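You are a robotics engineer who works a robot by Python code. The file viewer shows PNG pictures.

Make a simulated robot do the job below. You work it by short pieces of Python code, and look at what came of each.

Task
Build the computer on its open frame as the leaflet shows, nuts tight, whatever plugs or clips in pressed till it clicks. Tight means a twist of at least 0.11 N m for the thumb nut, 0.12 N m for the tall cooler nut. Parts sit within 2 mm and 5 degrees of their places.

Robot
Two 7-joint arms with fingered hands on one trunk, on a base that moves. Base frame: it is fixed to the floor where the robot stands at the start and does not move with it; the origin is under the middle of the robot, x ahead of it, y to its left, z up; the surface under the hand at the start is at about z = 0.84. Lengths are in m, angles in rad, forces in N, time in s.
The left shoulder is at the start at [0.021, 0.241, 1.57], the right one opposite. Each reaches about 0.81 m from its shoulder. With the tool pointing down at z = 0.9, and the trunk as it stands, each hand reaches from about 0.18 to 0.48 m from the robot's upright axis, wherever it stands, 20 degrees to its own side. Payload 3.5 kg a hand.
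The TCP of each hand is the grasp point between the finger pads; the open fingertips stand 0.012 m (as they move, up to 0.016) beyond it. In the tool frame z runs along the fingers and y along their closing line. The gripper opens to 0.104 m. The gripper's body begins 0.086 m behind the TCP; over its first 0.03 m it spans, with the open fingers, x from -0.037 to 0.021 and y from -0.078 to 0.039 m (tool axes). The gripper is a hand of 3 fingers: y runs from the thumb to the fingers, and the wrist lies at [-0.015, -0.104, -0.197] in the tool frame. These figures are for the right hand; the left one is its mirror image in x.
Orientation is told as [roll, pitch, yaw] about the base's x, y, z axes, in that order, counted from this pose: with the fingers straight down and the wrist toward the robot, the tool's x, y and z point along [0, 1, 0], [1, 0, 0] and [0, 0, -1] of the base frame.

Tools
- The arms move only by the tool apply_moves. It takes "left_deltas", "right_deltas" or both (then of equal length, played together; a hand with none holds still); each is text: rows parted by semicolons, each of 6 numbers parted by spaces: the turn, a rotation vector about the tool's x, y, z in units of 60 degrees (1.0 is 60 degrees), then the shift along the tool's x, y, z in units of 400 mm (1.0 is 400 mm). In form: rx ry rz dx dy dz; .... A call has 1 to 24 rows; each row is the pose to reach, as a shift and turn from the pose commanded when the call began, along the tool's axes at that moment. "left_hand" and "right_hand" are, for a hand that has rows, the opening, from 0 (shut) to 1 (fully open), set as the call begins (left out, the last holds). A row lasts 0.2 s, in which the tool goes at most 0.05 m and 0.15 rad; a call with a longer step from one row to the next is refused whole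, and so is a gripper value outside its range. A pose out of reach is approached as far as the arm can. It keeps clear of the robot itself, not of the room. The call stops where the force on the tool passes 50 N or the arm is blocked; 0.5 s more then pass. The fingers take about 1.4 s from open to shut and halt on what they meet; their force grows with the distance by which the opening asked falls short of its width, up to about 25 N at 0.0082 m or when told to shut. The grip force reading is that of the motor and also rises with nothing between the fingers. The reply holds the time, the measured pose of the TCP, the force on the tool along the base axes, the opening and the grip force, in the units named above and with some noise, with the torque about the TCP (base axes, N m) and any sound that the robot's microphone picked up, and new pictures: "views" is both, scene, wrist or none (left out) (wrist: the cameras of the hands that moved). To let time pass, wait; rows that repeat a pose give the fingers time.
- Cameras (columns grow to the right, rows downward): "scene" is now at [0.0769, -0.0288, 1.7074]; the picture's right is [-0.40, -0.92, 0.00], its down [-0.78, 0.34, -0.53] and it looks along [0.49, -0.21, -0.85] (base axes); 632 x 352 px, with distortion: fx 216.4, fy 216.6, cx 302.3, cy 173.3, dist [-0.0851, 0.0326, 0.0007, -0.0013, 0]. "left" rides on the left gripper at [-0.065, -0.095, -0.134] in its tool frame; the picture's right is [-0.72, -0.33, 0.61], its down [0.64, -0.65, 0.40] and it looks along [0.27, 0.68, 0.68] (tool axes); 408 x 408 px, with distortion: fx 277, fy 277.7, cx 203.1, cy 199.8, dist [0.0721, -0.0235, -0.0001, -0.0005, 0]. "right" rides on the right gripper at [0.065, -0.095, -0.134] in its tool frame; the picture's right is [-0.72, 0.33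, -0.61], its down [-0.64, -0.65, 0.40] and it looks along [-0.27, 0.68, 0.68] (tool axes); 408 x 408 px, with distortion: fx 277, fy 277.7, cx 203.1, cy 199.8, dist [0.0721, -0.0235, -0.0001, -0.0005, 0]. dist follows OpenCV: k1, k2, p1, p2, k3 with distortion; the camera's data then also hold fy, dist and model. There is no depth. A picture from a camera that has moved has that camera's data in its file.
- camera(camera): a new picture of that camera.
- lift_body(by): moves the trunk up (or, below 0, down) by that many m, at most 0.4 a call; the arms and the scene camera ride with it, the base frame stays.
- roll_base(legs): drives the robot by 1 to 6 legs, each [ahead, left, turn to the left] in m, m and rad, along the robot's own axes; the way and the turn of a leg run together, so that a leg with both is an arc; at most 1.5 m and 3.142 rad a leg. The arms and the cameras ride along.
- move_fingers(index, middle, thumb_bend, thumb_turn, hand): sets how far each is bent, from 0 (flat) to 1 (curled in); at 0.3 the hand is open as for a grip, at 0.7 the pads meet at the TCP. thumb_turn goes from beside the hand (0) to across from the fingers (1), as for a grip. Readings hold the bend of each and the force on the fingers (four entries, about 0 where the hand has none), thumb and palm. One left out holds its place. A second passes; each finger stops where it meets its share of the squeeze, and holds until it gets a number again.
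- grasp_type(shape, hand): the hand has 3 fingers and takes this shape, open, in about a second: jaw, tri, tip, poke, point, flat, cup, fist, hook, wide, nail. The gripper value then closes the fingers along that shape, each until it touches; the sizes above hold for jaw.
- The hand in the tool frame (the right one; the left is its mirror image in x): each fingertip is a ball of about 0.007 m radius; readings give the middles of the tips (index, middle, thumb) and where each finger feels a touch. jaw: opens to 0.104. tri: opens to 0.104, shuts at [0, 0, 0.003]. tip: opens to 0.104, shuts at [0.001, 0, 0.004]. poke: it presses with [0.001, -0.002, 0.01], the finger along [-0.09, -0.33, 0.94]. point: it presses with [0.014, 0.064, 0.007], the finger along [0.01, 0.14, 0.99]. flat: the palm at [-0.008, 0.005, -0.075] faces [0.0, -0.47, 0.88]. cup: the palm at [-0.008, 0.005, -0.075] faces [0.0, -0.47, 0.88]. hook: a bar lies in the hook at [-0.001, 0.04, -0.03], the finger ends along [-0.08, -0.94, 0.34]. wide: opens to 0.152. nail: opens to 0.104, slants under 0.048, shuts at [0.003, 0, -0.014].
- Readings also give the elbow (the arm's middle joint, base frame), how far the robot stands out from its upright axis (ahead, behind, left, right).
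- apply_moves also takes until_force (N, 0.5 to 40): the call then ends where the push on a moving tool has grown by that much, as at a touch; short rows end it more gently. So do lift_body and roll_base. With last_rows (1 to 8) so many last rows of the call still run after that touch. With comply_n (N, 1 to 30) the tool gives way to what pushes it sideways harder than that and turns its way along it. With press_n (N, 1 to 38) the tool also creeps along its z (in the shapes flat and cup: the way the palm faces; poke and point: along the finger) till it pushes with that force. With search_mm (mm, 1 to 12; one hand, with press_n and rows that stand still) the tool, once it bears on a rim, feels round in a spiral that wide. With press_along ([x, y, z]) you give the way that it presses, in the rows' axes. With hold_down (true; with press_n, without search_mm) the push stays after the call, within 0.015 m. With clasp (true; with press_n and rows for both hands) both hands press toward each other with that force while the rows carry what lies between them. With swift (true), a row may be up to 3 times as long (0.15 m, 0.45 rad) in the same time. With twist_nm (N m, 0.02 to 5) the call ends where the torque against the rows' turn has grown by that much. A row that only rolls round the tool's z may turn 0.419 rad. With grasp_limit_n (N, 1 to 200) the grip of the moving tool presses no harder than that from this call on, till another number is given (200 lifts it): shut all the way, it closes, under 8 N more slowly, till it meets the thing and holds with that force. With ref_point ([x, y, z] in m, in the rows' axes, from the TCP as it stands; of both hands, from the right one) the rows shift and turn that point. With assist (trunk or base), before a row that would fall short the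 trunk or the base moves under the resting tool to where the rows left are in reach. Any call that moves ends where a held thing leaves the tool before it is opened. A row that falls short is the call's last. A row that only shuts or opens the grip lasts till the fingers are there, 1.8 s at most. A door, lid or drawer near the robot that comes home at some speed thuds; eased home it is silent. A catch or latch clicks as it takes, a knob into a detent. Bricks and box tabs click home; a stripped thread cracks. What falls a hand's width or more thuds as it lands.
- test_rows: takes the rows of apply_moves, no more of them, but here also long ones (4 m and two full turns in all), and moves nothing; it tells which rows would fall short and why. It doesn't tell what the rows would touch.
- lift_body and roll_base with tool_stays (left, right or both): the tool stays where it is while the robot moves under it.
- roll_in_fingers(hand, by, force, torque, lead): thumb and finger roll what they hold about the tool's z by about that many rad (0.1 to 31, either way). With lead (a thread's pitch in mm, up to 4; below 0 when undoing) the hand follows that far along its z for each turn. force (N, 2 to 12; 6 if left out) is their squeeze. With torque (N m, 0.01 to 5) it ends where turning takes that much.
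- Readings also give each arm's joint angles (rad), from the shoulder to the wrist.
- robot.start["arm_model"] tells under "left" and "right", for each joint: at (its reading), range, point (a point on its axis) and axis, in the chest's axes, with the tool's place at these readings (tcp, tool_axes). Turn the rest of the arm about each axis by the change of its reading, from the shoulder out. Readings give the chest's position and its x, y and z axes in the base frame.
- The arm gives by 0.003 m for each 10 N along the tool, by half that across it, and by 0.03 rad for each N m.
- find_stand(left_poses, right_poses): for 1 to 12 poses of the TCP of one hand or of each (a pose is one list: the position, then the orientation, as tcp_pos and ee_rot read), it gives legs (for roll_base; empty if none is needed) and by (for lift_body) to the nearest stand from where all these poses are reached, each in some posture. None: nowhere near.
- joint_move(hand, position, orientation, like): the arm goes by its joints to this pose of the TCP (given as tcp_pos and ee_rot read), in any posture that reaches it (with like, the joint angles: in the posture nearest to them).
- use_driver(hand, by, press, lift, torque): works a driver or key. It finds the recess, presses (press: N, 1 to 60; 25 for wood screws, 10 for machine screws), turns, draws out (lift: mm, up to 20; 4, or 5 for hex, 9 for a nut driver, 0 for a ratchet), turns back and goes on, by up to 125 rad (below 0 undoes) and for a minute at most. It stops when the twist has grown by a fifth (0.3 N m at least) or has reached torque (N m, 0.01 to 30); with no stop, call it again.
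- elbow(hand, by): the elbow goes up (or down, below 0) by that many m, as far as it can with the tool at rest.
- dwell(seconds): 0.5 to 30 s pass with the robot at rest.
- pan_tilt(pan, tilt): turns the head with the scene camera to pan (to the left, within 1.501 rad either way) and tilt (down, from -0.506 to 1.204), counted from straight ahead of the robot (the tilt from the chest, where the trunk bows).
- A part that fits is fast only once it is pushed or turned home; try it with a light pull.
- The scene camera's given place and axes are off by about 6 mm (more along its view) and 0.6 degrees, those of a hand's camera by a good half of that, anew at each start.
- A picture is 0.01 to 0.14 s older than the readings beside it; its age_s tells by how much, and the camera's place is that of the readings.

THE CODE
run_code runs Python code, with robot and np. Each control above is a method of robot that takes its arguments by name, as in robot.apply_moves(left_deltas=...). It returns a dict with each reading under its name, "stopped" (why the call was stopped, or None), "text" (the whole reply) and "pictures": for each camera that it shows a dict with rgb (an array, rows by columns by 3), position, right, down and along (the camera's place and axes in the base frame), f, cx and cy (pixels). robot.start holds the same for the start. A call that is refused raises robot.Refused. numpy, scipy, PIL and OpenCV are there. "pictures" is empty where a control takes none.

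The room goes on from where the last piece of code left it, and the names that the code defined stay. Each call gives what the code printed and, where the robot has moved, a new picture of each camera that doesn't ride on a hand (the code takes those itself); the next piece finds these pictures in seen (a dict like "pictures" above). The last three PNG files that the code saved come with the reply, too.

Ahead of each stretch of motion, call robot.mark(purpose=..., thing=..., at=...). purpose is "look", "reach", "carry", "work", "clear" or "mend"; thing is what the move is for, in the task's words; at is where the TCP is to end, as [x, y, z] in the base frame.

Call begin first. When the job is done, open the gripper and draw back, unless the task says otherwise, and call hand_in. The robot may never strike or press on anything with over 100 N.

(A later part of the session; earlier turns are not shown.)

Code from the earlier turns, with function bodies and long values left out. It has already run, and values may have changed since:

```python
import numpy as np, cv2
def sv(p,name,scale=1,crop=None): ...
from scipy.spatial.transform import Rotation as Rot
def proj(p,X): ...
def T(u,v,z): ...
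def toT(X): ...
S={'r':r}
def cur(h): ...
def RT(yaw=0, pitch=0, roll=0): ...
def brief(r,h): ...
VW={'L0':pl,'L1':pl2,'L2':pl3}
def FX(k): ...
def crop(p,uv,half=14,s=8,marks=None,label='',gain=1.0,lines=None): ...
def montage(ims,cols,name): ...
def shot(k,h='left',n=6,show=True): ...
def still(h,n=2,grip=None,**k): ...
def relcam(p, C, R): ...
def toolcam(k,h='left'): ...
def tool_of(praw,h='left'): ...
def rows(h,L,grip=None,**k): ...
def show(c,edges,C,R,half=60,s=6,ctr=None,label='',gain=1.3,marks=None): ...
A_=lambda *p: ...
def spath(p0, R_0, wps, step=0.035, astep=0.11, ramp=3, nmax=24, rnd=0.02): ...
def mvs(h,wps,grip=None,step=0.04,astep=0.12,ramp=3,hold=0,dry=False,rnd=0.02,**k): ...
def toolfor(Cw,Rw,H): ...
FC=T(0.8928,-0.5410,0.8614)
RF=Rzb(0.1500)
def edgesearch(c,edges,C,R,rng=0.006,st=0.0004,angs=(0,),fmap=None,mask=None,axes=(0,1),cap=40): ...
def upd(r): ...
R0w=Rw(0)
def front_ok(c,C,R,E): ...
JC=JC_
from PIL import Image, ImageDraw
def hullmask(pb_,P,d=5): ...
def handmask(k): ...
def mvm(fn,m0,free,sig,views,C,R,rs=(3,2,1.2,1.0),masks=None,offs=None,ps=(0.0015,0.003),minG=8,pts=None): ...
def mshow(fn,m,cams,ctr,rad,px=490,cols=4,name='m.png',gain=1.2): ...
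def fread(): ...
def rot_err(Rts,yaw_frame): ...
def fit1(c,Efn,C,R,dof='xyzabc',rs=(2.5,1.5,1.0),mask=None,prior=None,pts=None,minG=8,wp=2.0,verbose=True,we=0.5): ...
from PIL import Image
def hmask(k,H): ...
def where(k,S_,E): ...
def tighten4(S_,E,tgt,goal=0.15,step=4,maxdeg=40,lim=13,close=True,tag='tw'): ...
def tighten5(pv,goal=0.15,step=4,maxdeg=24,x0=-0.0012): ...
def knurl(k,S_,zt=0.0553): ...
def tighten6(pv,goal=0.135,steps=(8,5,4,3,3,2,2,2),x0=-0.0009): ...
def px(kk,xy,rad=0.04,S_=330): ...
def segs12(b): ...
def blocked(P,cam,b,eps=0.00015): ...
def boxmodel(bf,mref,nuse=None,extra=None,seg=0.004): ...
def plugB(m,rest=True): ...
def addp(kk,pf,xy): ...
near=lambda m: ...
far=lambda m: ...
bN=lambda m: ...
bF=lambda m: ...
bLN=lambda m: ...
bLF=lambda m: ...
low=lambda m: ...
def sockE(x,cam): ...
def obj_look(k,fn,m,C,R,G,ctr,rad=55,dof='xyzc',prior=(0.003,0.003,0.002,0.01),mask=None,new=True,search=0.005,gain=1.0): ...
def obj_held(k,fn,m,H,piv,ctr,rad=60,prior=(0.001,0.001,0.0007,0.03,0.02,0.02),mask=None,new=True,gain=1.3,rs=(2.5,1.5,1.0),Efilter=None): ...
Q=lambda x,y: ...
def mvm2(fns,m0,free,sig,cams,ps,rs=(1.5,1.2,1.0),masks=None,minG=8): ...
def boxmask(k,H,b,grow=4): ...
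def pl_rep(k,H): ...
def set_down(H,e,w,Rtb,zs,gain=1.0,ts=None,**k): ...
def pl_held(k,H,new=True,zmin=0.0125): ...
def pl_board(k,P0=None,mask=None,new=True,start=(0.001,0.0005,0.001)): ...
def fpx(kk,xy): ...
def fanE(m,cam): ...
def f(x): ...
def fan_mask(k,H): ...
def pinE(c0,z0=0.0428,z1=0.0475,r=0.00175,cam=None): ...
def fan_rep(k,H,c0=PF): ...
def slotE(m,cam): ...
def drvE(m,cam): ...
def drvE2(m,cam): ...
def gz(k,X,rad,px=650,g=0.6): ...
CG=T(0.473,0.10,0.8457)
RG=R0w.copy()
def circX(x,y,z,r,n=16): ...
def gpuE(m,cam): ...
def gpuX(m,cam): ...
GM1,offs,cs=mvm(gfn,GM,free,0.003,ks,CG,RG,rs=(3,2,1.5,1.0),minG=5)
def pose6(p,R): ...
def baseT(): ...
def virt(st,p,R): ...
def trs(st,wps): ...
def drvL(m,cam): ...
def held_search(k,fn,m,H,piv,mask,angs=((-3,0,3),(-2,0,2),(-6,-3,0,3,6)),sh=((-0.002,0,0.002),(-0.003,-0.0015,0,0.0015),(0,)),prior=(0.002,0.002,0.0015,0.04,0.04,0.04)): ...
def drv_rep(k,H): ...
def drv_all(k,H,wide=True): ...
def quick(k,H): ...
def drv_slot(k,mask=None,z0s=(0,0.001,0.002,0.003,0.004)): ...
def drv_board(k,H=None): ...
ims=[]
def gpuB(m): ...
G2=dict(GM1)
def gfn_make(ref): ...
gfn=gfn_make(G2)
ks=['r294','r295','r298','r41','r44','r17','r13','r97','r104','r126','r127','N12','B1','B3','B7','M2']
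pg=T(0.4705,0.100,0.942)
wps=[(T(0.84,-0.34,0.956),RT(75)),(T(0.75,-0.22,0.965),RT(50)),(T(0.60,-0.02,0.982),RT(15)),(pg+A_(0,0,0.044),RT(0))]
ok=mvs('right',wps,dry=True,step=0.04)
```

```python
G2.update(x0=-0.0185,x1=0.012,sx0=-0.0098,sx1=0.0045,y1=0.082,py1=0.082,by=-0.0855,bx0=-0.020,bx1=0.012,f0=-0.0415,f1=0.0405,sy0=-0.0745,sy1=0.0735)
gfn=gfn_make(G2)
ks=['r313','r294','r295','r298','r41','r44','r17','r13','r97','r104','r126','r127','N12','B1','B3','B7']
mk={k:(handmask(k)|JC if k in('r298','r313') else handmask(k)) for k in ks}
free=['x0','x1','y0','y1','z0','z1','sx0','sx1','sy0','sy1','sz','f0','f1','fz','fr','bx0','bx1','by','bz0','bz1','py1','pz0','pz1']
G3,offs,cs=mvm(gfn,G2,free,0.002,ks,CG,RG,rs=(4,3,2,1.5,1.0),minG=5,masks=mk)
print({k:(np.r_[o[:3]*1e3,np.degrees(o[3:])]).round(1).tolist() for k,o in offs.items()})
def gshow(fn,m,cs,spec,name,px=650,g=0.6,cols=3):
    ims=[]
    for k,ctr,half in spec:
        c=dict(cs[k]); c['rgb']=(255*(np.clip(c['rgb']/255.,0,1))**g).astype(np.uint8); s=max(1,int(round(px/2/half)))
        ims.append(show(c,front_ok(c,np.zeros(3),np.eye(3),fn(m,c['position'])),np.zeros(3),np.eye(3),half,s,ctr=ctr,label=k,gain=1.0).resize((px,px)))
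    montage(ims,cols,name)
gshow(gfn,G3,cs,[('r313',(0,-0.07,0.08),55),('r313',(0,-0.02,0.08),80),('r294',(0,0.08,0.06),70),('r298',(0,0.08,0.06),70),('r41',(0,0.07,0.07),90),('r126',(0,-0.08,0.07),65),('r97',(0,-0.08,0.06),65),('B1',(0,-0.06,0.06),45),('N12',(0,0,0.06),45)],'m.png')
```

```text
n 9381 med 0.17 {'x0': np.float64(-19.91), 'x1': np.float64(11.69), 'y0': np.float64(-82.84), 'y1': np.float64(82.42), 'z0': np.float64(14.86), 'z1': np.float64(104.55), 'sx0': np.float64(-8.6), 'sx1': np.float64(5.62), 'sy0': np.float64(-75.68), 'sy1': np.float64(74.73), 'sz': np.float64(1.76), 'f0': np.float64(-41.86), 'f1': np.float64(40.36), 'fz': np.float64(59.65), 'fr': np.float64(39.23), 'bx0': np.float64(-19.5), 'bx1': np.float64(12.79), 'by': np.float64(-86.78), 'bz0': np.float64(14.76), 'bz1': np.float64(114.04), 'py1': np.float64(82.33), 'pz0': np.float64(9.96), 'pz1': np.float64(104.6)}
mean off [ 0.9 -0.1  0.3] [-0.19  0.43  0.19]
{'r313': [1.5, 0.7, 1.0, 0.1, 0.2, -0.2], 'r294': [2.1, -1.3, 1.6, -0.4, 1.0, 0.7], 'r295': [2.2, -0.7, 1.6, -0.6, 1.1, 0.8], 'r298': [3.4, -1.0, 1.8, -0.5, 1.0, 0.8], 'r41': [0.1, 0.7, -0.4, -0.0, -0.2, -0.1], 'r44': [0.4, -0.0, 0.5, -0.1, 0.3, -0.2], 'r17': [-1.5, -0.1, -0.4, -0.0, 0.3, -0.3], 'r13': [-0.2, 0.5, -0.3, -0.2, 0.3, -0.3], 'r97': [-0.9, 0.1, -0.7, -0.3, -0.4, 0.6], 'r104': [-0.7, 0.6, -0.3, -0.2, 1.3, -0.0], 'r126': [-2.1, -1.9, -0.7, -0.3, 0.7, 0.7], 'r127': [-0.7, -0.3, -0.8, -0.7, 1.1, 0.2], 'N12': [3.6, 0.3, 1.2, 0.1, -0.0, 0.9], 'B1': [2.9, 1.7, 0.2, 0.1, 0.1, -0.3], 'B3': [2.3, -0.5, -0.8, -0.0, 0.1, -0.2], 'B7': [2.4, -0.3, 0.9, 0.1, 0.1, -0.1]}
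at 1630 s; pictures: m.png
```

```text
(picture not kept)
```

```python
def rsil(b,r,cam,cam_ref=None,bref=None):
    """outline edges of a box with rounded edges"""
    lo=np.array(b[0::2]);hi=np.array(b[1::2]); bref=bref or b; lo0=np.array(bref[0::2]);hi0=np.array(bref[1::2]); E=[]
    for ax in range(3):
        o1,o2=[i for i in range(3) if i!=ax]
        for s1 in(0,1):
            for s2 in(0,1):
                v1=(cam[o1]>hi0[o1]) if s1 else (cam[o1]<lo0[o1]); v2=(cam[o2]>hi0[o2]) if s2 else (cam[o2]<lo0[o2])
                if v1==v2: continue
                n1=np.zeros(3);n1[o1]=2*s1-1;n2=np.zeros(3);n2[o2]=2*s2-1
                c=np.zeros(3);c[o1]=(lo,hi)[s1][o1];c[o2]=(lo,hi)[s2][o2]; c=c-r*(n1+n2)
                d=c-cam; d[ax]=0; d/=np.linalg.norm(d); e=np.zeros(3);e[ax]=1; n=np.cross(e,d); n*=np.sign(n@(n1+n2))
                A=c+r*n; B=A.copy(); A[ax]=lo[ax]+0.004; B[ax]=hi[ax]-0.004; E.append((A,B,(ax,s1,s2)))
    return E
def splitE(A,B,n): return [(A+(B-A)*i/n,A+(B-A)*(i+1)/n) for i in range(n)]
GREF=None
def gpuS(m,cam):
    ref=GREF; E=[]
    sb=lambda m:(m['x0']+0.0016,m['x1'],m['y0'],m['y1'],m['z0'],m['z1'])
    for A,B,(ax,s1,s2) in rsil(sb(m),m['r'],cam,bref=sb(ref)):
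        if ax in(1,2) and s1==0: continue            # at the back: the board is the outline
        if ax==0 and s1==0: continue                  # at the bracket
        if ax==2 and s2==0: continue
        E+=splitE(A,B,4 if ax else 1)
    x0,x1=m['x0'],m['x0']+0.0016
    if cam[2]>0.125: E+=splitE(A_(x0,m['y0']+0.012,m['pz1']),A_(x0,m['py1'],m['pz1']),4)
    if cam[1]>0.09: E+=splitE(A_(x0,m['py1'],m['z0']),A_(x0,m['py1'],m['pz1']),3)
    if cam[2]>0.125:
        y0=m['sy0']
        P=[A_(x,y,m['z1']+0.0003) for x,y in((m['sx0'],y0),(m['sx1'],y0),(m['sx1'],m['sy1']),(m['sx0'],m['sy1']))]
        if cam[1]>-0.15: E+=[(P[0],P[1])]+splitE(P[1],P[2],4)+[(P[2],P[3])]+splitE(P[3],P[0],4)
        else: E+=splitE(P[1]*0.6+P[2]*0.4,P[2],2)+[(P[2],P[3])]+splitE(P[3],P[0]*0.6+P[3]*0.4,2)
    if cam[0]>0.05 and cam[1]>-0.4: E+=circX(m['x1']+0.0003,m['f0'],m['fz'],m['fr'],36)+circX(m['x1']+0.0003,m['f1'],m['fz'],m['fr'],36)
    # bracket outline
    bb=(m['bx0'],m['bx1'],m['by'],m['by']+0.001,m['bz0'],m['bz1'])
    if cam[1]<-0.09:
        for A,B,(ax,s1,s2) in rsil(bb,0,cam,bref=(ref['bx0'],ref['bx1'],ref['by'],ref['by']+0.001,ref['bz0'],ref['bz1'])):
            if ax!=1: E+=splitE(A,B,3 if ax==2 else 1)
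    else:
        E+=splitE(A_(m['bx1'],m['by'],m['bz0']),A_(m['bx1'],m['by'],m['bz1']),3)+[(A_(m['bx0'],m['by'],m['bz1']),A_(m['bx1'],m['by'],m['bz1']))]
    return E
G4=dict(G3); G4.update(r=0.002,z1=0.1058,z0=0.014,x1=0.012,y1=0.0826,pz1=0.1052,x0=-0.019); GREF=dict(G4)
free=['x0','x1','y1','z0','z1','sx0','sx1','sy0','sy1','r','f0','f1','fz','fr','bx0','bx1','by','bz0','bz1','py1','pz1']
ks=['r313','r294','r295','r298','r41','r44','r45','r17','r13','r97','r104','r126','r127','N12','N19','B1','B3','B7']
mk={k:(handmask(k)|JC if k in('r298','r313') else handmask(k)) for k in ks}
G5,offs5,cs=mvm(gpuS,G4,free,0.002,ks,CG,RG,rs=(2.5,1.5,1.2,1.0),minG=5,masks=mk,offs={k:offs.get(k,offs['r44'] if k=='r45' else offs['N12']) for k in ks})
print({k:(np.r_[o[:3]*1e3,np.degrees(o[3:])]).round(1).tolist() for k,o in offs5.items()})
gshow(gpuS,G5,cs,[('r313',(0,-0.07,0.08),55),('r313',(0,-0.02,0.08),80),('r294',(0,0.07,0.08),75),('r44',(0,0.07,0.08),90),('r41',(0,0.07,0.07),90),('r126',(0,-0.08,0.07),65),('r97',(0,-0.02,0.06),95),('B1',(0,-0.06,0.06),45),('N12',(0,0,0.06),45)],'m.png')
```

```text
n 8259 med 0.11 {'x0': np.float64(-18.97), 'x1': np.float64(12.88), 'y1': np.float64(81.69), 'z0': np.float64(15.59), 'z1': np.float64(105.82), 'sx0': np.float64(-7.83), 'sx1': np.float64(6.41), 'sy0': np.float64(-75.47), 'sy1': np.float64(74.64), 'r': np.float64(-0.55), 'f0': np.float64(-41.23), 'f1': np.float64(40.6), 'fz': np.float64(59.84), 'fr': np.float64(38.89), 'bx0': np.float64(-19.31), 'bx1': np.float64(12.92), 'by': np.float64(-86.06), 'bz0': np.float64(13.96), 'bz1': np.float64(113.75), 'py1': np.float64(82.2), 'pz1': np.float64(105.0)}
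mean off [0.7 0.1 0. ] [-0.05  0.09 -0.1 ]
{'r313': [0.1, 0.1, -0.2, -0.1, 0.1, -0.1], 'r294': [3.8, -0.1, 2.2, -0.1, -0.0, 0.0], 'r295': [1.0, -0.4, -0.1, 0.0, -0.1, 0.1], 'r298': [2.0, -0.7, 0.4, -0.1, 0.1, 0.0], 'r41': [-0.6, 1.1, 0.2, 0.1, 0.1, -0.4], 'r44': [-0.4, 0.0, 0.6, -0.1, 0.3, -0.2], 'r45': [-0.2, -0.2, -0.6, 0.0, 0.1, -0.3], 'r17': [-0.8, -0.3, -0.1, -0.1, -0.4, -0.2], 'r13': [-0.0, 0.4, -0.1, -0.1, -0.2, -0.5], 'r97': [-0.3, 0.1, 0.3, -0.1, 0.1, -0.1], 'r104': [0.0, 0.3, -0.3, -0.1, 0.2, -0.4], 'r126': [-1.6, -1.8, 0.1, 0.1, 0.8, -0.0], 'r127': [0.0, -0.4, -0.4, -0.3, 0.8, -0.0], 'N12': [1.5, 0.7, 0.4, 0.0, -0.0, 0.1], 'N19': [2.5, 0.7, -1.6, -0.0, -0.0, 0.1], 'B1': [1.9, 2.9, -0.3, -0.1, 0.0, -0.1], 'B3': [1.3, -0.1, -0.8, -0.1, -0.0, 0.0], 'B7': [1.6, 0.1, 0.8, -0.1, -0.0, 0.1]}
at 1630 s; pictures: m.png
```

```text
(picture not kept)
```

```python
GREF=dict(G5); G5['r']=0.0
def rectyz(c,x,y0,y1,z0,z1,s=10,g=0.6,label=''):
    gy=np.arange(y0,y1,1/s)*1e-3; gz_=np.arange(z1,z0,-1/s)*1e-3; Zz,Yy=np.meshgrid(gz_,gy,indexing='ij')
    uv=proj(c,np.c_[np.full(Yy.size,x),Yy.ravel(),Zz.ravel()]).astype(np.float32).reshape(*Yy.shape,2)
    im=cv2.remap(c['rgb'].astype(np.float32),uv[...,0],uv[...,1],cv2.INTER_CUBIC); raw=im.copy(); im=255*np.clip(im/255,0,1)**g
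    I=Image.fromarray(im.astype(np.uint8)); d=ImageDraw.Draw(I)
    for t in range(int(np.ceil(y0/10))*10,int(y1),10): X=(t-y0)*s; d.line([X,0,X,12],fill='red'); d.text((X+2,12),str(t),fill='yellow')
    for t in range(int(np.ceil(z0/5))*5,int(z1),5): Y=(z1-t)*s; d.line([0,Y,10,Y],fill='red'); d.text((12,Y-5),str(t),fill='yellow')
    d.text((60,30),label,fill='yellow'); return I,raw,gy,gz_
NV={}
ims=[]
for k in ['N12','N13','N19','N20','N23','N24']:
    c0=relcam(FX(k),CG,RG); o=offs5['N12' if k in('N12','N13') else 'N19']; 
    E=gpuS(G5,c0['position'])
    C,R=edgesearch(c0,E,np.zeros(3),np.eye(3),rng=0.006,st=0.0006)
    C,R=fit1(c0,lambda cam:E,C,R,'xyzabc',rs=(1.5,1.2,1.0),prior=[0.004,0.004,0.004,0.003,0.003,0.003],minG=5,verbose=False)
    c=relcam(c0,C,R); NV[k]=c; print(k,fit1.q,(C*1e3).round(1),(c['position']*1e3).round(0))
    ims.append(rectyz(c,-0.0174,-95,95,-5,22,label=k)[0])
montage(ims,1,'a.png')
```

```text
N12 (282, 0.1116037743771881) [1.3 0.8 0.4] [ 520. -312.  114.]
N13 (283, 0.11840555188913354) [ 1.   0.5 -1.3] [ 521. -311.  115.]
N19 (288, 0.11504009384699124) [ 3.1  0.5 -1.5] [ 519. -298.  123.]
N20 (288, 0.11159787467692123) [ 3.4  0.4 -1.5] [ 519. -297.  124.]
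N23 (270, 0.10554837572190548) [ 1.5 -1.8  0.5] [ 520. -289.  127.]
N24 (270, 0.10922244525554323) [ 3.2  1.7 -0.3] [ 517. -291.  126.]
at 1630 s; pictures: a.png
```

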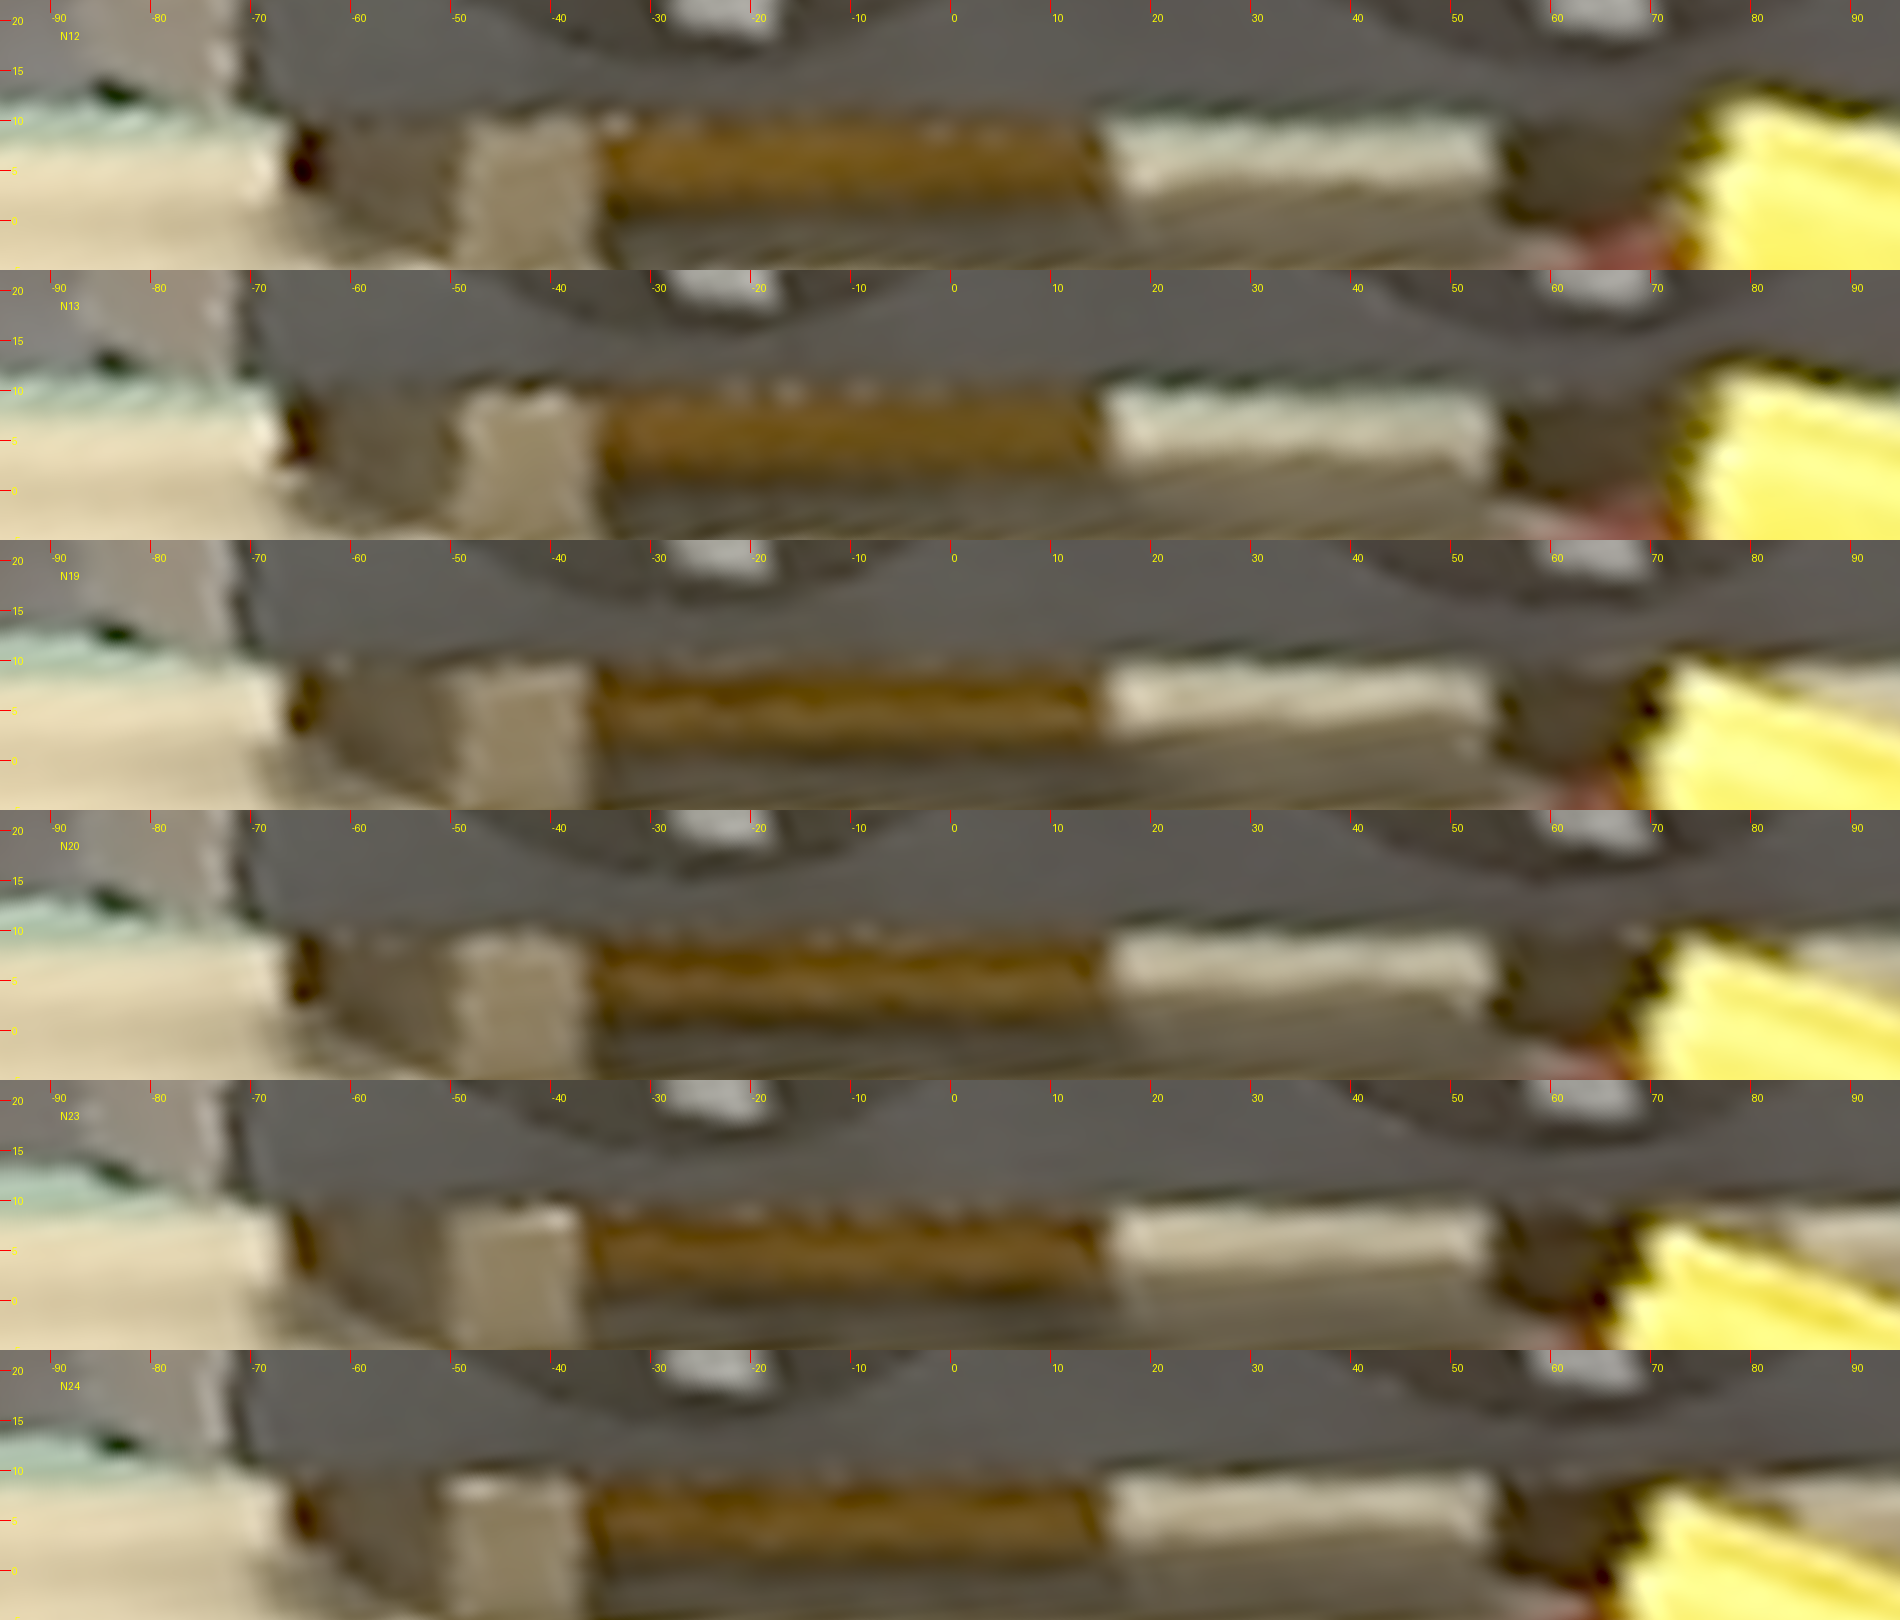

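```python
Gg=A_(-0.0032,-0.0012,0.0915)
Cg1,Rg1,g,Rts=obj_look('r313',gpuS,G5,CG,RG,Gg,(0,-0.03,0.08),rad=130,dof='xyzabc',prior=(0.003,0.003,0.002,0.004,0.004,0.01),new=False,search=0.002,mask=handmask('r313')|JC)
print(rot_err(Rts,0))
d=g-A_(0,0.001,0.004); print(d)
r=rows('right',[(0,0,0.0,*(d*A_(0.85*min(1,2*t),0.85*min(1,2*t),t))) for t in (0.2,0.48,0.76,0.94,1.0)],until_force=4,grip=0.5)
Cg2,Rg2,g,Rts=obj_look('r314',gpuS,G5,Cg1,Rg1,Gg,(0,-0.03,0.08),rad=130,dof='xyzabc',prior=(0.003,0.003,0.002,0.004,0.004,0.01),search=0.004,mask=handmask('r314')|JC)
print(rot_err(Rts,0)); fread()
```

```text
(584, 0.10510583098781957) [0.4731 0.1002 0.8455] yaw -0.1 grip point in tool [ 3.6  3.5 49.4]
[0.0716 0.0726 0.0491]
[0.0036 0.0025 0.0454]
right T [0.4713 0.0984 0.94  ] F [-0.   0.1 -0.3] w 0.0515 gf 0.1 | stop: None | right joints allow a turn about the tool's z of: [1.571, -0.175]
(560, 0.10144015598241299) [0.4719 0.0999 0.8468] yaw -0.1 grip point in tool [-0.8  1.   3.7]
[0.139  0.0362 0.025 ]
['right_wrist_force: [0.0, 0.1, -0.3]', 'right_ft_torque: [0.01, 0.03, -0.02]', 'right_gripper_width: 0.0515', 'right_finger_force: 0.1', 'right_finger forces: [0.0, 0.0, 0.1, 0.1, 0.0, 0.1]', 'right_fingertips: [[0.0059, 0.0328, 0.0041], [-0.0113, 0.0329, 0.0046], [0.0001, -0.0336, 0.003]]']
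at 1632 s; pictures: scene, m.png
```

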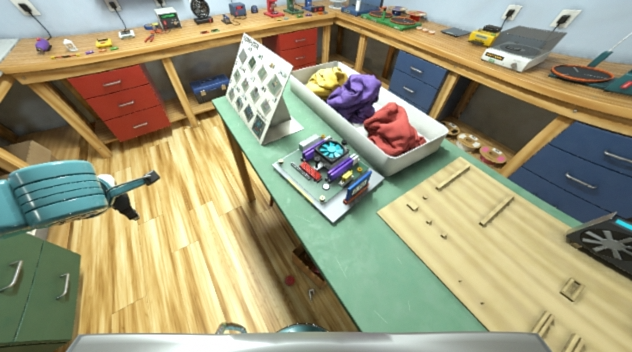

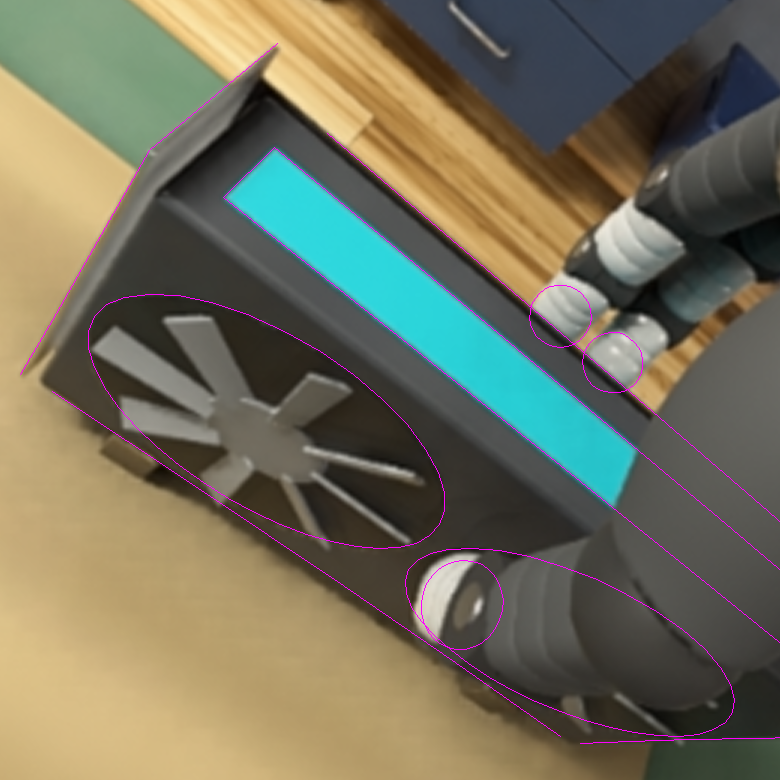

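```python
pt,Rt=tool_of(VW['r314'],'right'); Hg=(Rt.T@(Cg2-pt),Rt.T@Rg2)
r=still('right',4,grip=0.0); fread()
def gmask(k):
    pc=toolcam(k,'right'); tp=np.array(S['r']['right_fingertips'])
    pts=[tp[2]+0.0105*A_(np.cos(t),np.sin(t),0)+A_(0,dy,dz) for t in np.linspace(0,6.28,12) for dy,dz in((-0.008,-0.04),(0,0.006))]
    return handmask(k)|hullmask(pc,pts,3)
def g_held(k,H,new=True,angs=(-2,0,2)):
    if new: shot(k,'right',n=8,show=False)
    mk=gmask(k)
    H=held_search(k,gpuS,G5,H,Gg,mk,angs=((-1,1),0,angs),sh=(0,(-0.001,0.001)),prior=(0.003,0.003,0.002,0.04,0.04,0.04))
    H=obj_held(k,gpuS,G5,H,Gg,(0,-0.03,0.08),rad=130,new=False,rs=(1.5,1.0),mask=mk,gain=1.5,prior=(0.002,0.002,0.002,0.03,0.03,0.03))
    print('in hand',np.degrees(Rot.from_matrix(H[1]@(RT(0).T@R0w).T).as_rotvec()).round(2)); return H
Hg1=g_held('r315',Hg)
```

```text
right T [0.4709 0.0985 0.9397] F [ 0.2 -0.8 -0.4] w 0.0251 gf 25.4 | stop: None | right joints allow a turn about the tool's z of: [1.571, -0.175]
['right_wrist_force: [-0.1, -0.8, -0.4]', 'right_mean force: [-0.34, 0.09, 0.03]', 'right_ft_torque: [0.0, 0.0, 0.04]', 'right_gripper_width: 0.0251', 'right_finger_force: 25.4', 'right_finger forces: [14.7, 8.2, 0.1, 0.0, 22.2, 0.0]', 'right_fingertips: [[0.0051, 0.0192, 0.0034], [-0.0107, 0.0192, 0.0037], [-0.0008, -0.0224, 0.0028]]', 'right_touch: [[0.0047, 0.0149, 0.0041], [-0.0106, 0.0153, 0.0039], [-0.0005, -0.0172, 0.0026]]']
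search (568, 0.09045017542230166)
(566, 0.09864756738279579) grip pt [-0.8  0.5  3.4] origin [-1.7 -2.8 94.9] turn vs start [-0.1 -0.   0.1]
in hand [0.02 0.17 0.39]
at 1634 s; pictures: scene, m.png
```

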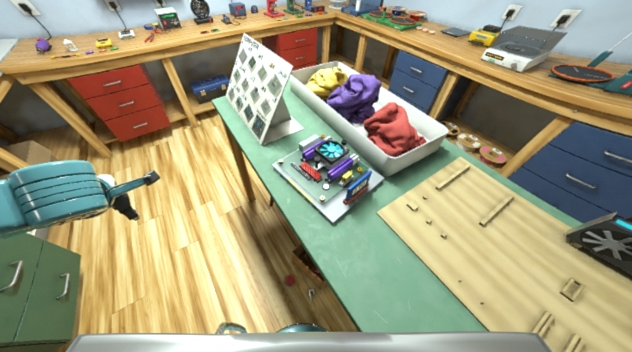

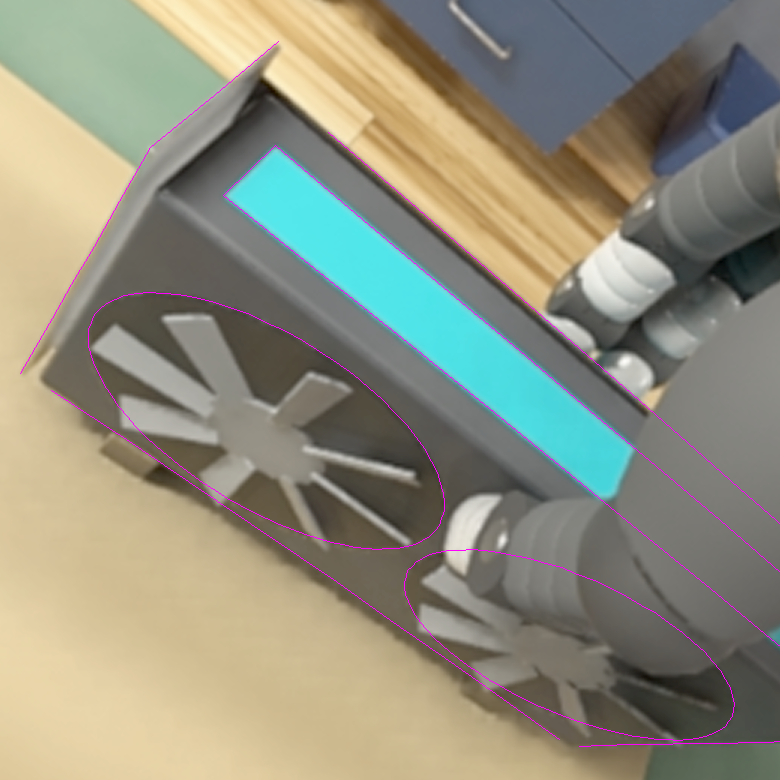

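```python
PG=A_(0.0757+0.0182,0.00095,0.0006)   # the card's origin when seated (board frame)
pT,RTt=toolfor(FC+RF@PG,RF,Hg1)
robot.mark(purpose='carry',thing='graphics card',at=list(map(float,pT)))
r=rows('right',[(0,0,0,0,0,-z) for z in (0.003,0.009,0.017,0.026,0.032,0.033,0.033)]); fread()
Hg2=g_held('r316',Hg1,angs=(-4,-2,0,2,4))
```

```text
right T [0.4669 0.0977 0.973 ] F [ 0.7  0.1 -2.9] w 0.025 gf 25.3 | stop: None | right joints allow a turn about the tool's z of: [1.745, -1.047]
['right_wrist_force: [0.7, -0.1, -2.9]', 'right_ft_torque: [0.0, -0.01, 0.0]', 'right_gripper_width: 0.025', 'right_finger_force: 25.3', 'right_finger forces: [14.4, 7.7, 0.0, 0.0, 22.0, 0.0]', 'right_fingertips: [[0.0051, 0.0192, 0.0034], [-0.0107, 0.0192, 0.0037], [-0.0008, -0.0224, 0.0028]]', 'right_touch: [[0.0051, 0.0152, 0.0042], [-0.0107, 0.0146, 0.0045], [-0.0005, -0.0169, 0.0038]]']
search (551, 0.07658069977551585)
(553, 0.09535300720653964) grip pt [-0.8  0.2  3.6] origin [-2.1 -2.7 95.2] turn vs start [-0.  -0.  -0.1]
in hand [-0.15 -0.08  1.06]
at 1636 s; pictures: scene, m.png
```

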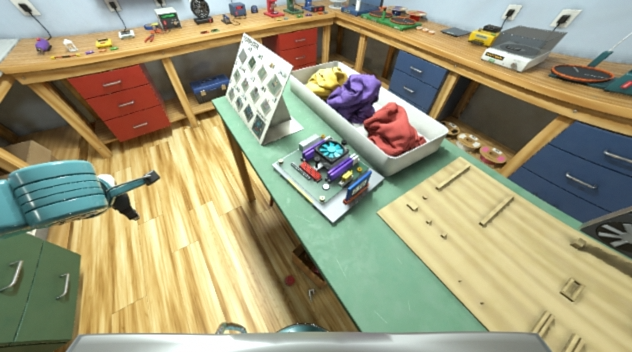

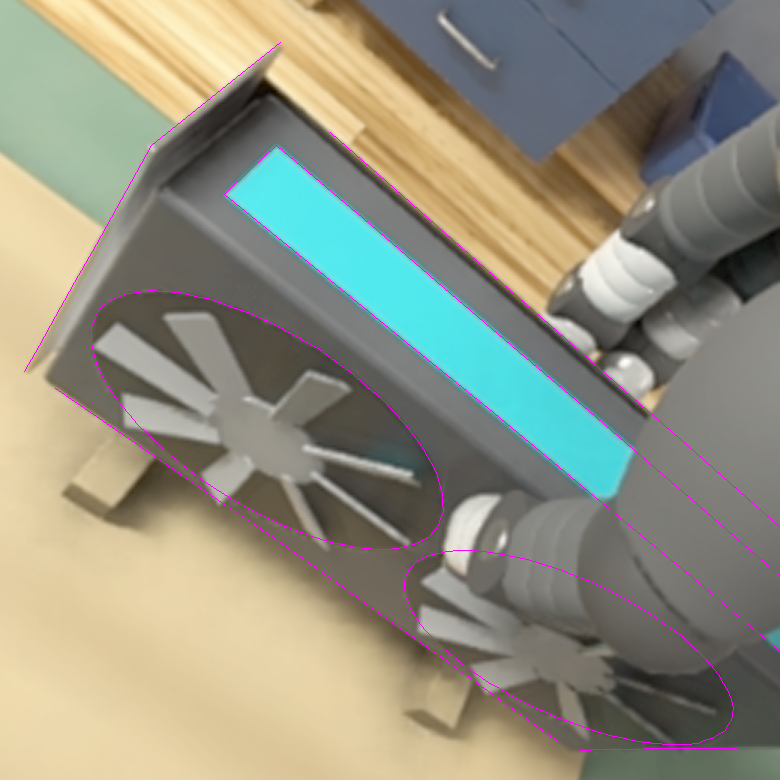

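```python
def gpose(a,b,z,H): return toolfor(FC+RF@A_(a,b,z),RF,H)
pH,RH=gpose(PG[0]+0.0007,PG[1],0.021,Hg2); print(toT(pH),rot_err(R0w.T@RH,8.7))
wps=[(T(0.62,0.0,0.977),RT(2)),(T(0.80,-0.16,0.978),RT(5)),(gpose(0.098,0.275,0.024,Hg2)[0],RH),(gpose(0.098,0.13,0.026,Hg2)[0],RH),(pH,RH)]
print([toT(w[0]).round(3) for w in wps])
ok=mvs('right',wps,dry=True,step=0.04)
p0,R_0=cur('right'); ps_=spath(p0,R_0,wps,0.04,0.12,3,24,0.02)
for p,R in ps_:
    Cw=p+R@Hg2[0]; Rw=R@Hg2[1]; K=[RF.T@(Cw+Rw@A_(x,y,0.001)-FC) for x,y in((-0.019,-0.086),(-0.019,0.083))]
    print([(k*1e3).round(0).tolist() for k in K],end=' ; ')
```

```text
[ 0.9835 -0.5284  0.9775] [-0.0552 -0.1568  1.0797]
[array([ 0.62 , -0.   ,  0.977]), array([ 0.8  , -0.16 ,  0.978]), array([ 0.945, -0.257,  0.981]), array([ 0.967, -0.4  ,  0.983]), array([ 0.984, -0.528,  0.978])]
rows 24 max step 0.040 0.019 right hand would fall short: row 10, 11, 12, 13, 14, 15, 16, 17 (row 10: joint 4 at its end (1 is at the shoulder); short by 0.01 m and 0.0 rad; another posture of the arm reaches the last pose; with assist the robot looks for a place from which the rows are in reach)
[[-344.0, 607.0, 18.0], [-315.0, 774.0, 18.0]] ; [[-324.0, 590.0, 18.0], [-296.0, 756.0, 19.0]] ; [[-293.0, 563.0, 19.0], [-267.0, 730.0, 19.0]] ; [[-264.0, 538.0, 20.0], [-239.0, 705.0, 20.0]] ; [[-233.0, 511.0, 21.0], [-210.0, 679.0, 21.0]] ; [[-204.0, 483.0, 21.0], [-182.0, 650.0, 22.0]] ; [[-178.0, 452.0, 22.0], [-157.0, 620.0, 22.0]] ; [[-152.0, 421.0, 22.0], [-133.0, 589.0, 22.0]] ; [[-126.0, 390.0, 22.0], [-108.0, 558.0, 22.0]] ; [[-101.0, 360.0, 22.0], [-84.0, 529.0, 22.0]] ; [[-75.0, 329.0, 22.0], [-60.0, 498.0, 22.0]] ; [[-47.0, 300.0, 23.0], [-34.0, 468.0, 23.0]] ; [[-16.0, 272.0, 23.0], [-6.0, 441.0, 23.0]] ; [[15.0, 245.0, 24.0], [22.0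, 414.0, 24.0]] ; [[45.0, 219.0, 24.0], [49.0, 388.0, 24.0]] ; [[74.0, 190.0, 25.0], [74.0, 359.0, 25.0]] ; [[79.0, 153.0, 26.0], [79.0, 322.0, 26.0]] ; [[79.0, 113.0, 26.0], [79.0, 282.0, 26.0]] ; [[79.0, 73.0, 27.0], [79.0, 242.0, 27.0]] ; [[79.0, 33.0, 27.0], [79.0, 202.0, 27.0]] ; [[78.0, -5.0, 25.0], [78.0, 164.0, 25.0]] ; [[77.0, -45.0, 24.0], [77.0, 124.0, 24.0]] ; [[76.0, -71.0, 23.0], [76.0, 98.0, 23.0]] ; [[76.0, -85.0, 22.0], [76.0, 84.0, 22.0]] ;
at 1636 s; pictures: scene
```

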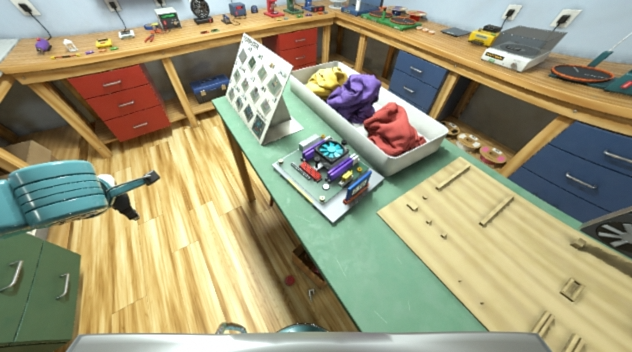

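```python
dense=ps_+[gpose(PG[0],PG[1],-0.008,Hg2)]
def trs2(st,i0):
    return trs(st,dense[i0:][:24])
for st in [(1.273,-0.05,58,0.05),(1.273,-0.05,58,0.1),(1.273,-0.05,58,0.15),(1.273,-0.05,58,0.2),(1.33,-0.05,58,0),(1.36,-0.10,58,0),(1.36,-0.15,58,0),(1.40,-0.15,58,0),(1.33,-0.12,58,0.05)]:
    print(st,trs2(st,1)[:200])
```

```text
(1.273, -0.05, 58, 0.05) every row is in reach
(1.273, -0.05, 58, 0.1) every row is in reach
(1.273, -0.05, 58, 0.15) every row is in reach
(1.273, -0.05, 58, 0.2) right hand would fall short: row 23, 24 (row 23: joint 2 at its end (1 is at the shoulder); short by 0.006 m and 0.0 rad; the last pose is in reach with the trunk moved by -0.1 m; with assist the robo
(1.33, -0.05, 58, 0) every row is in reach
(1.36, -0.1, 58, 0) right hand would fall short: row 13, 14, 15 (row 13: joint 4 at its end (1 is at the shoulder); short by 0.032 m and 0.017 rad; another posture of the arm reaches the last pose; with assist the robot 
(1.36, -0.15, 58, 0) right hand would fall short: row 11, 12, 13, 14, 15, 16, 17, 18, 19 (row 11: joint 4 at its end (1 is at the shoulder); short by 0.005 m and 0.0 rad; another posture of the arm reaches the last pose; 
(1.4, -0.15, 58, 0) right hand would fall short: row 1, 13, 14, 15, 16 (row 1: the arm is stretched; short by 0.004 m and 0.0 rad; another posture of the arm reaches the last pose; with assist the robot looks for a place
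(1.33, -0.12, 58, 0.05) right hand would fall short: row 12, 13, 14, 15, 16 (row 12: joint 4 at its end (1 is at the shoulder); short by 0.03 m and 0.017 rad; another posture of the arm reaches the last pose; with assist the
at 1636 s; pictures: scene
```

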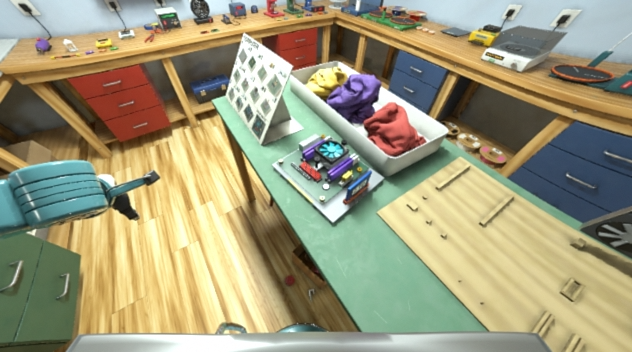

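```python
r=upd(robot.lift_body(by=0.08,tool_stays='right')); brief(r,'right'); print(r['chest position'])
ok=mvs('right',wps,dry=True,step=0.04)
if ok:
    w1=wps[:3]
    r=mvs('right',w1,step=0.035); fread()
    Hg3=g_held('r317',Hg2,angs=(-4,-2,0,2,4)); sv(VW['r317'],'a.png',2.5)
```

```text
right T [0.4672 0.0979 0.9731] F [-0.2  0.  -4.9] w 0.0245 gf 24.9 | stop: None | 
[1.1683, -0.4832, 1.3243]
rows 24 max step 0.040 0.019 every row is in reach
right T [ 0.9444 -0.2568  0.9829] F [ 0.2 -0.2 -3.7] w 0.0243 gf 24.9 | stop: None | right joints allow a turn about the tool's z of: [0.349, -1.92]
   err mm [-0.9  0.2  2.4] deg 0.35
['right_wrist_force: [0.1, -0.3, -3.7]', 'right_ft_torque: [0.02, 0.03, -0.01]', 'right_gripper_width: 0.0243', 'right_finger_force: 24.9', 'right_finger forces: [14.0, 8.1, 0.1, 0.0, 21.9, 0.1]', 'right_fingertips: [[0.0055, 0.0194, 0.0038], [-0.0107, 0.0192, 0.0037], [-0.0008, -0.0224, 0.0028]]', 'right_touch: [[0.0048, 0.0146, 0.0042], [-0.0107, 0.0153, 0.0039], [-0.0002, -0.0163, 0.0025]]']
search (580, 0.10012142491271514)
(579, 0.09820959257965343) grip pt [-0.4  0.4  4. ] origin [-2.4 -3.1 95.5] turn vs start [-0.  0. -0.]
in hand [ 0.19 -0.51  0.09]
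at 1642 s; pictures: scene, m.png, a.png
```

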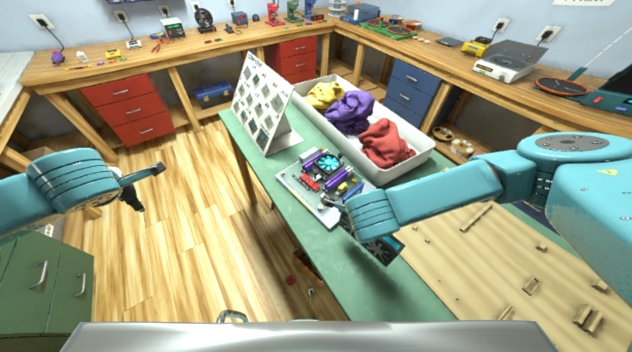

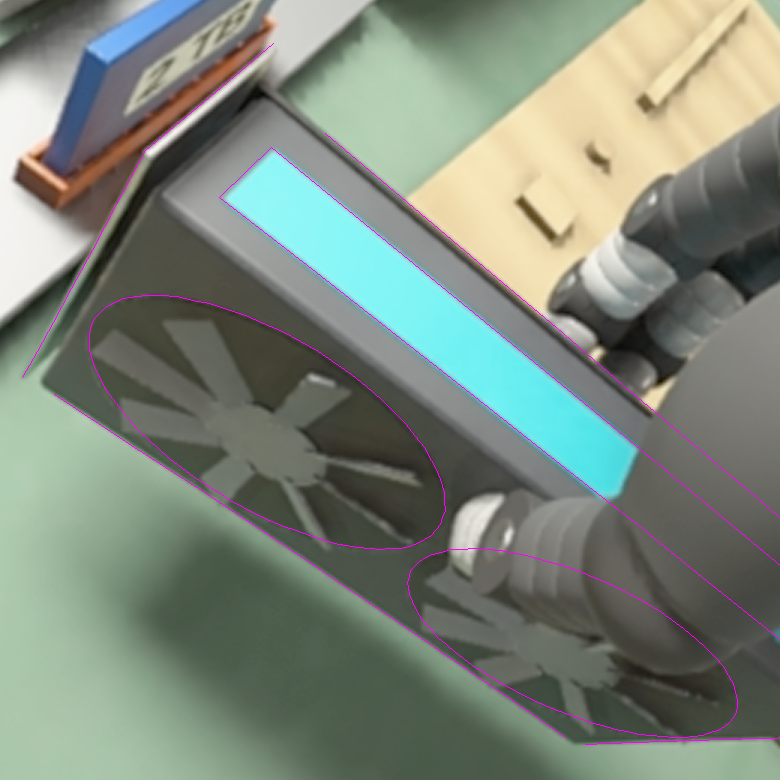

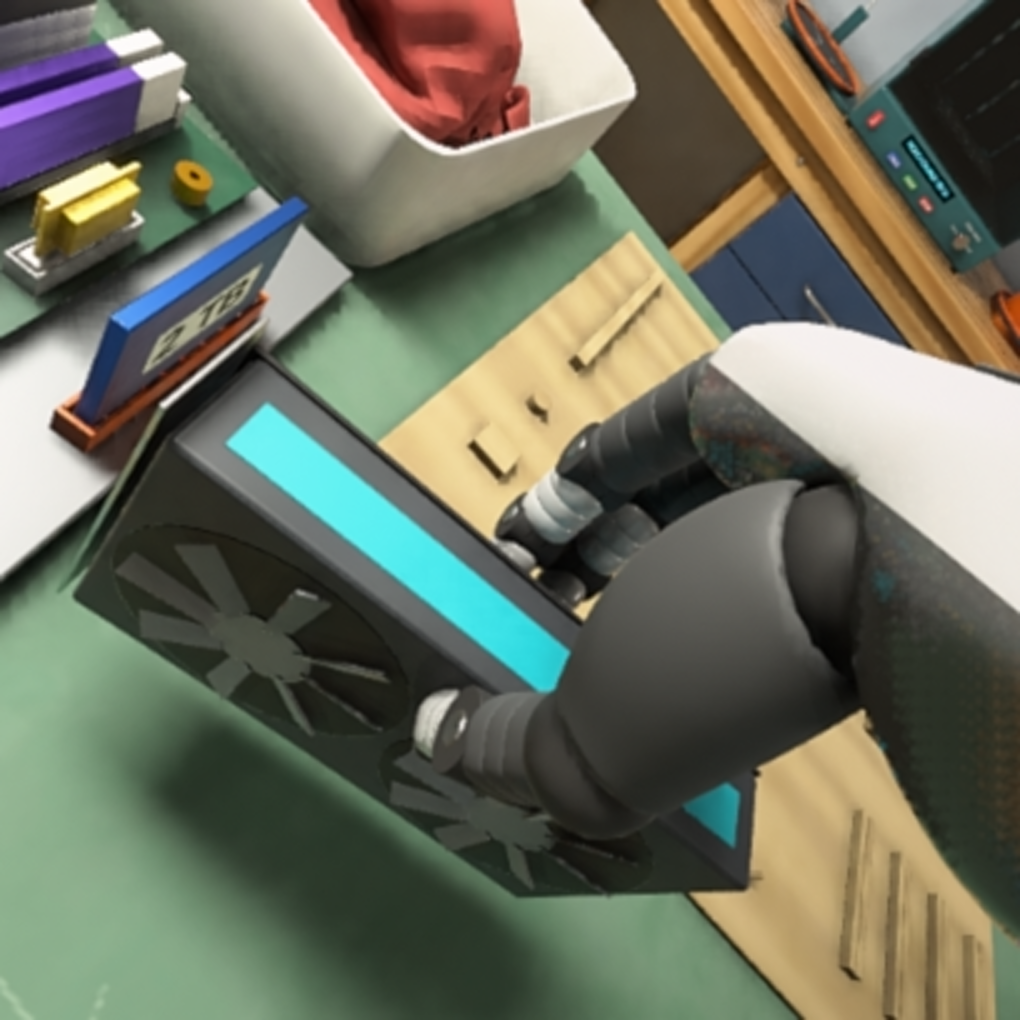

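```python
pH,RH=gpose(PG[0]+0.0007,PG[1],0.020,Hg3)
wps=[(gpose(0.098,0.13,0.025,Hg3)[0],RH),(gpose(0.096,0.04,0.023,Hg3)[0],RH),(pH,RH)]
r=mvs('right',wps,step=0.03,until_force=6); fread()
Hg4=g_held('r318',Hg3); sv(VW['r318'],'a.png',3)
```

```text
right T [ 0.9851 -0.5268  0.9752] F [ 0.   0.2 -3.7] w 0.0237 gf 25.1 | stop: None | right joints allow a turn about the tool's z of: [0.175, -1.745]
   err mm [ 1.5  1.1 -1.7] deg 0.27
['right_wrist_force: [0.1, 0.2, -3.7]', 'right_ft_torque: [0.03, -0.01, 0.01]', 'right_gripper_width: 0.0237', 'right_finger_force: 25.1', 'right_finger forces: [14.4, 8.1, 0.0, 0.0, 22.5, 0.1]', 'right_fingertips: [[0.0074, 0.0193, 0.0042], [-0.0107, 0.0192, 0.0037], [0.0006, -0.0222, 0.003]]', 'right_touch: [[0.0062, 0.0151, 0.0043], [-0.0108, 0.0149, 0.0041], [0.0005, -0.0167, 0.003]]']
search (568, 0.12213239636645681)
(542, 0.11222842656725032) grip pt [0.2 0.1 4.1] origin [-0.1 -3.2 95.6] turn vs start [-0.1 -0.2  0. ]
in hand [ 0.07  0.58 -0.26]
at 1654 s; pictures: scene, m.png, a.png
```

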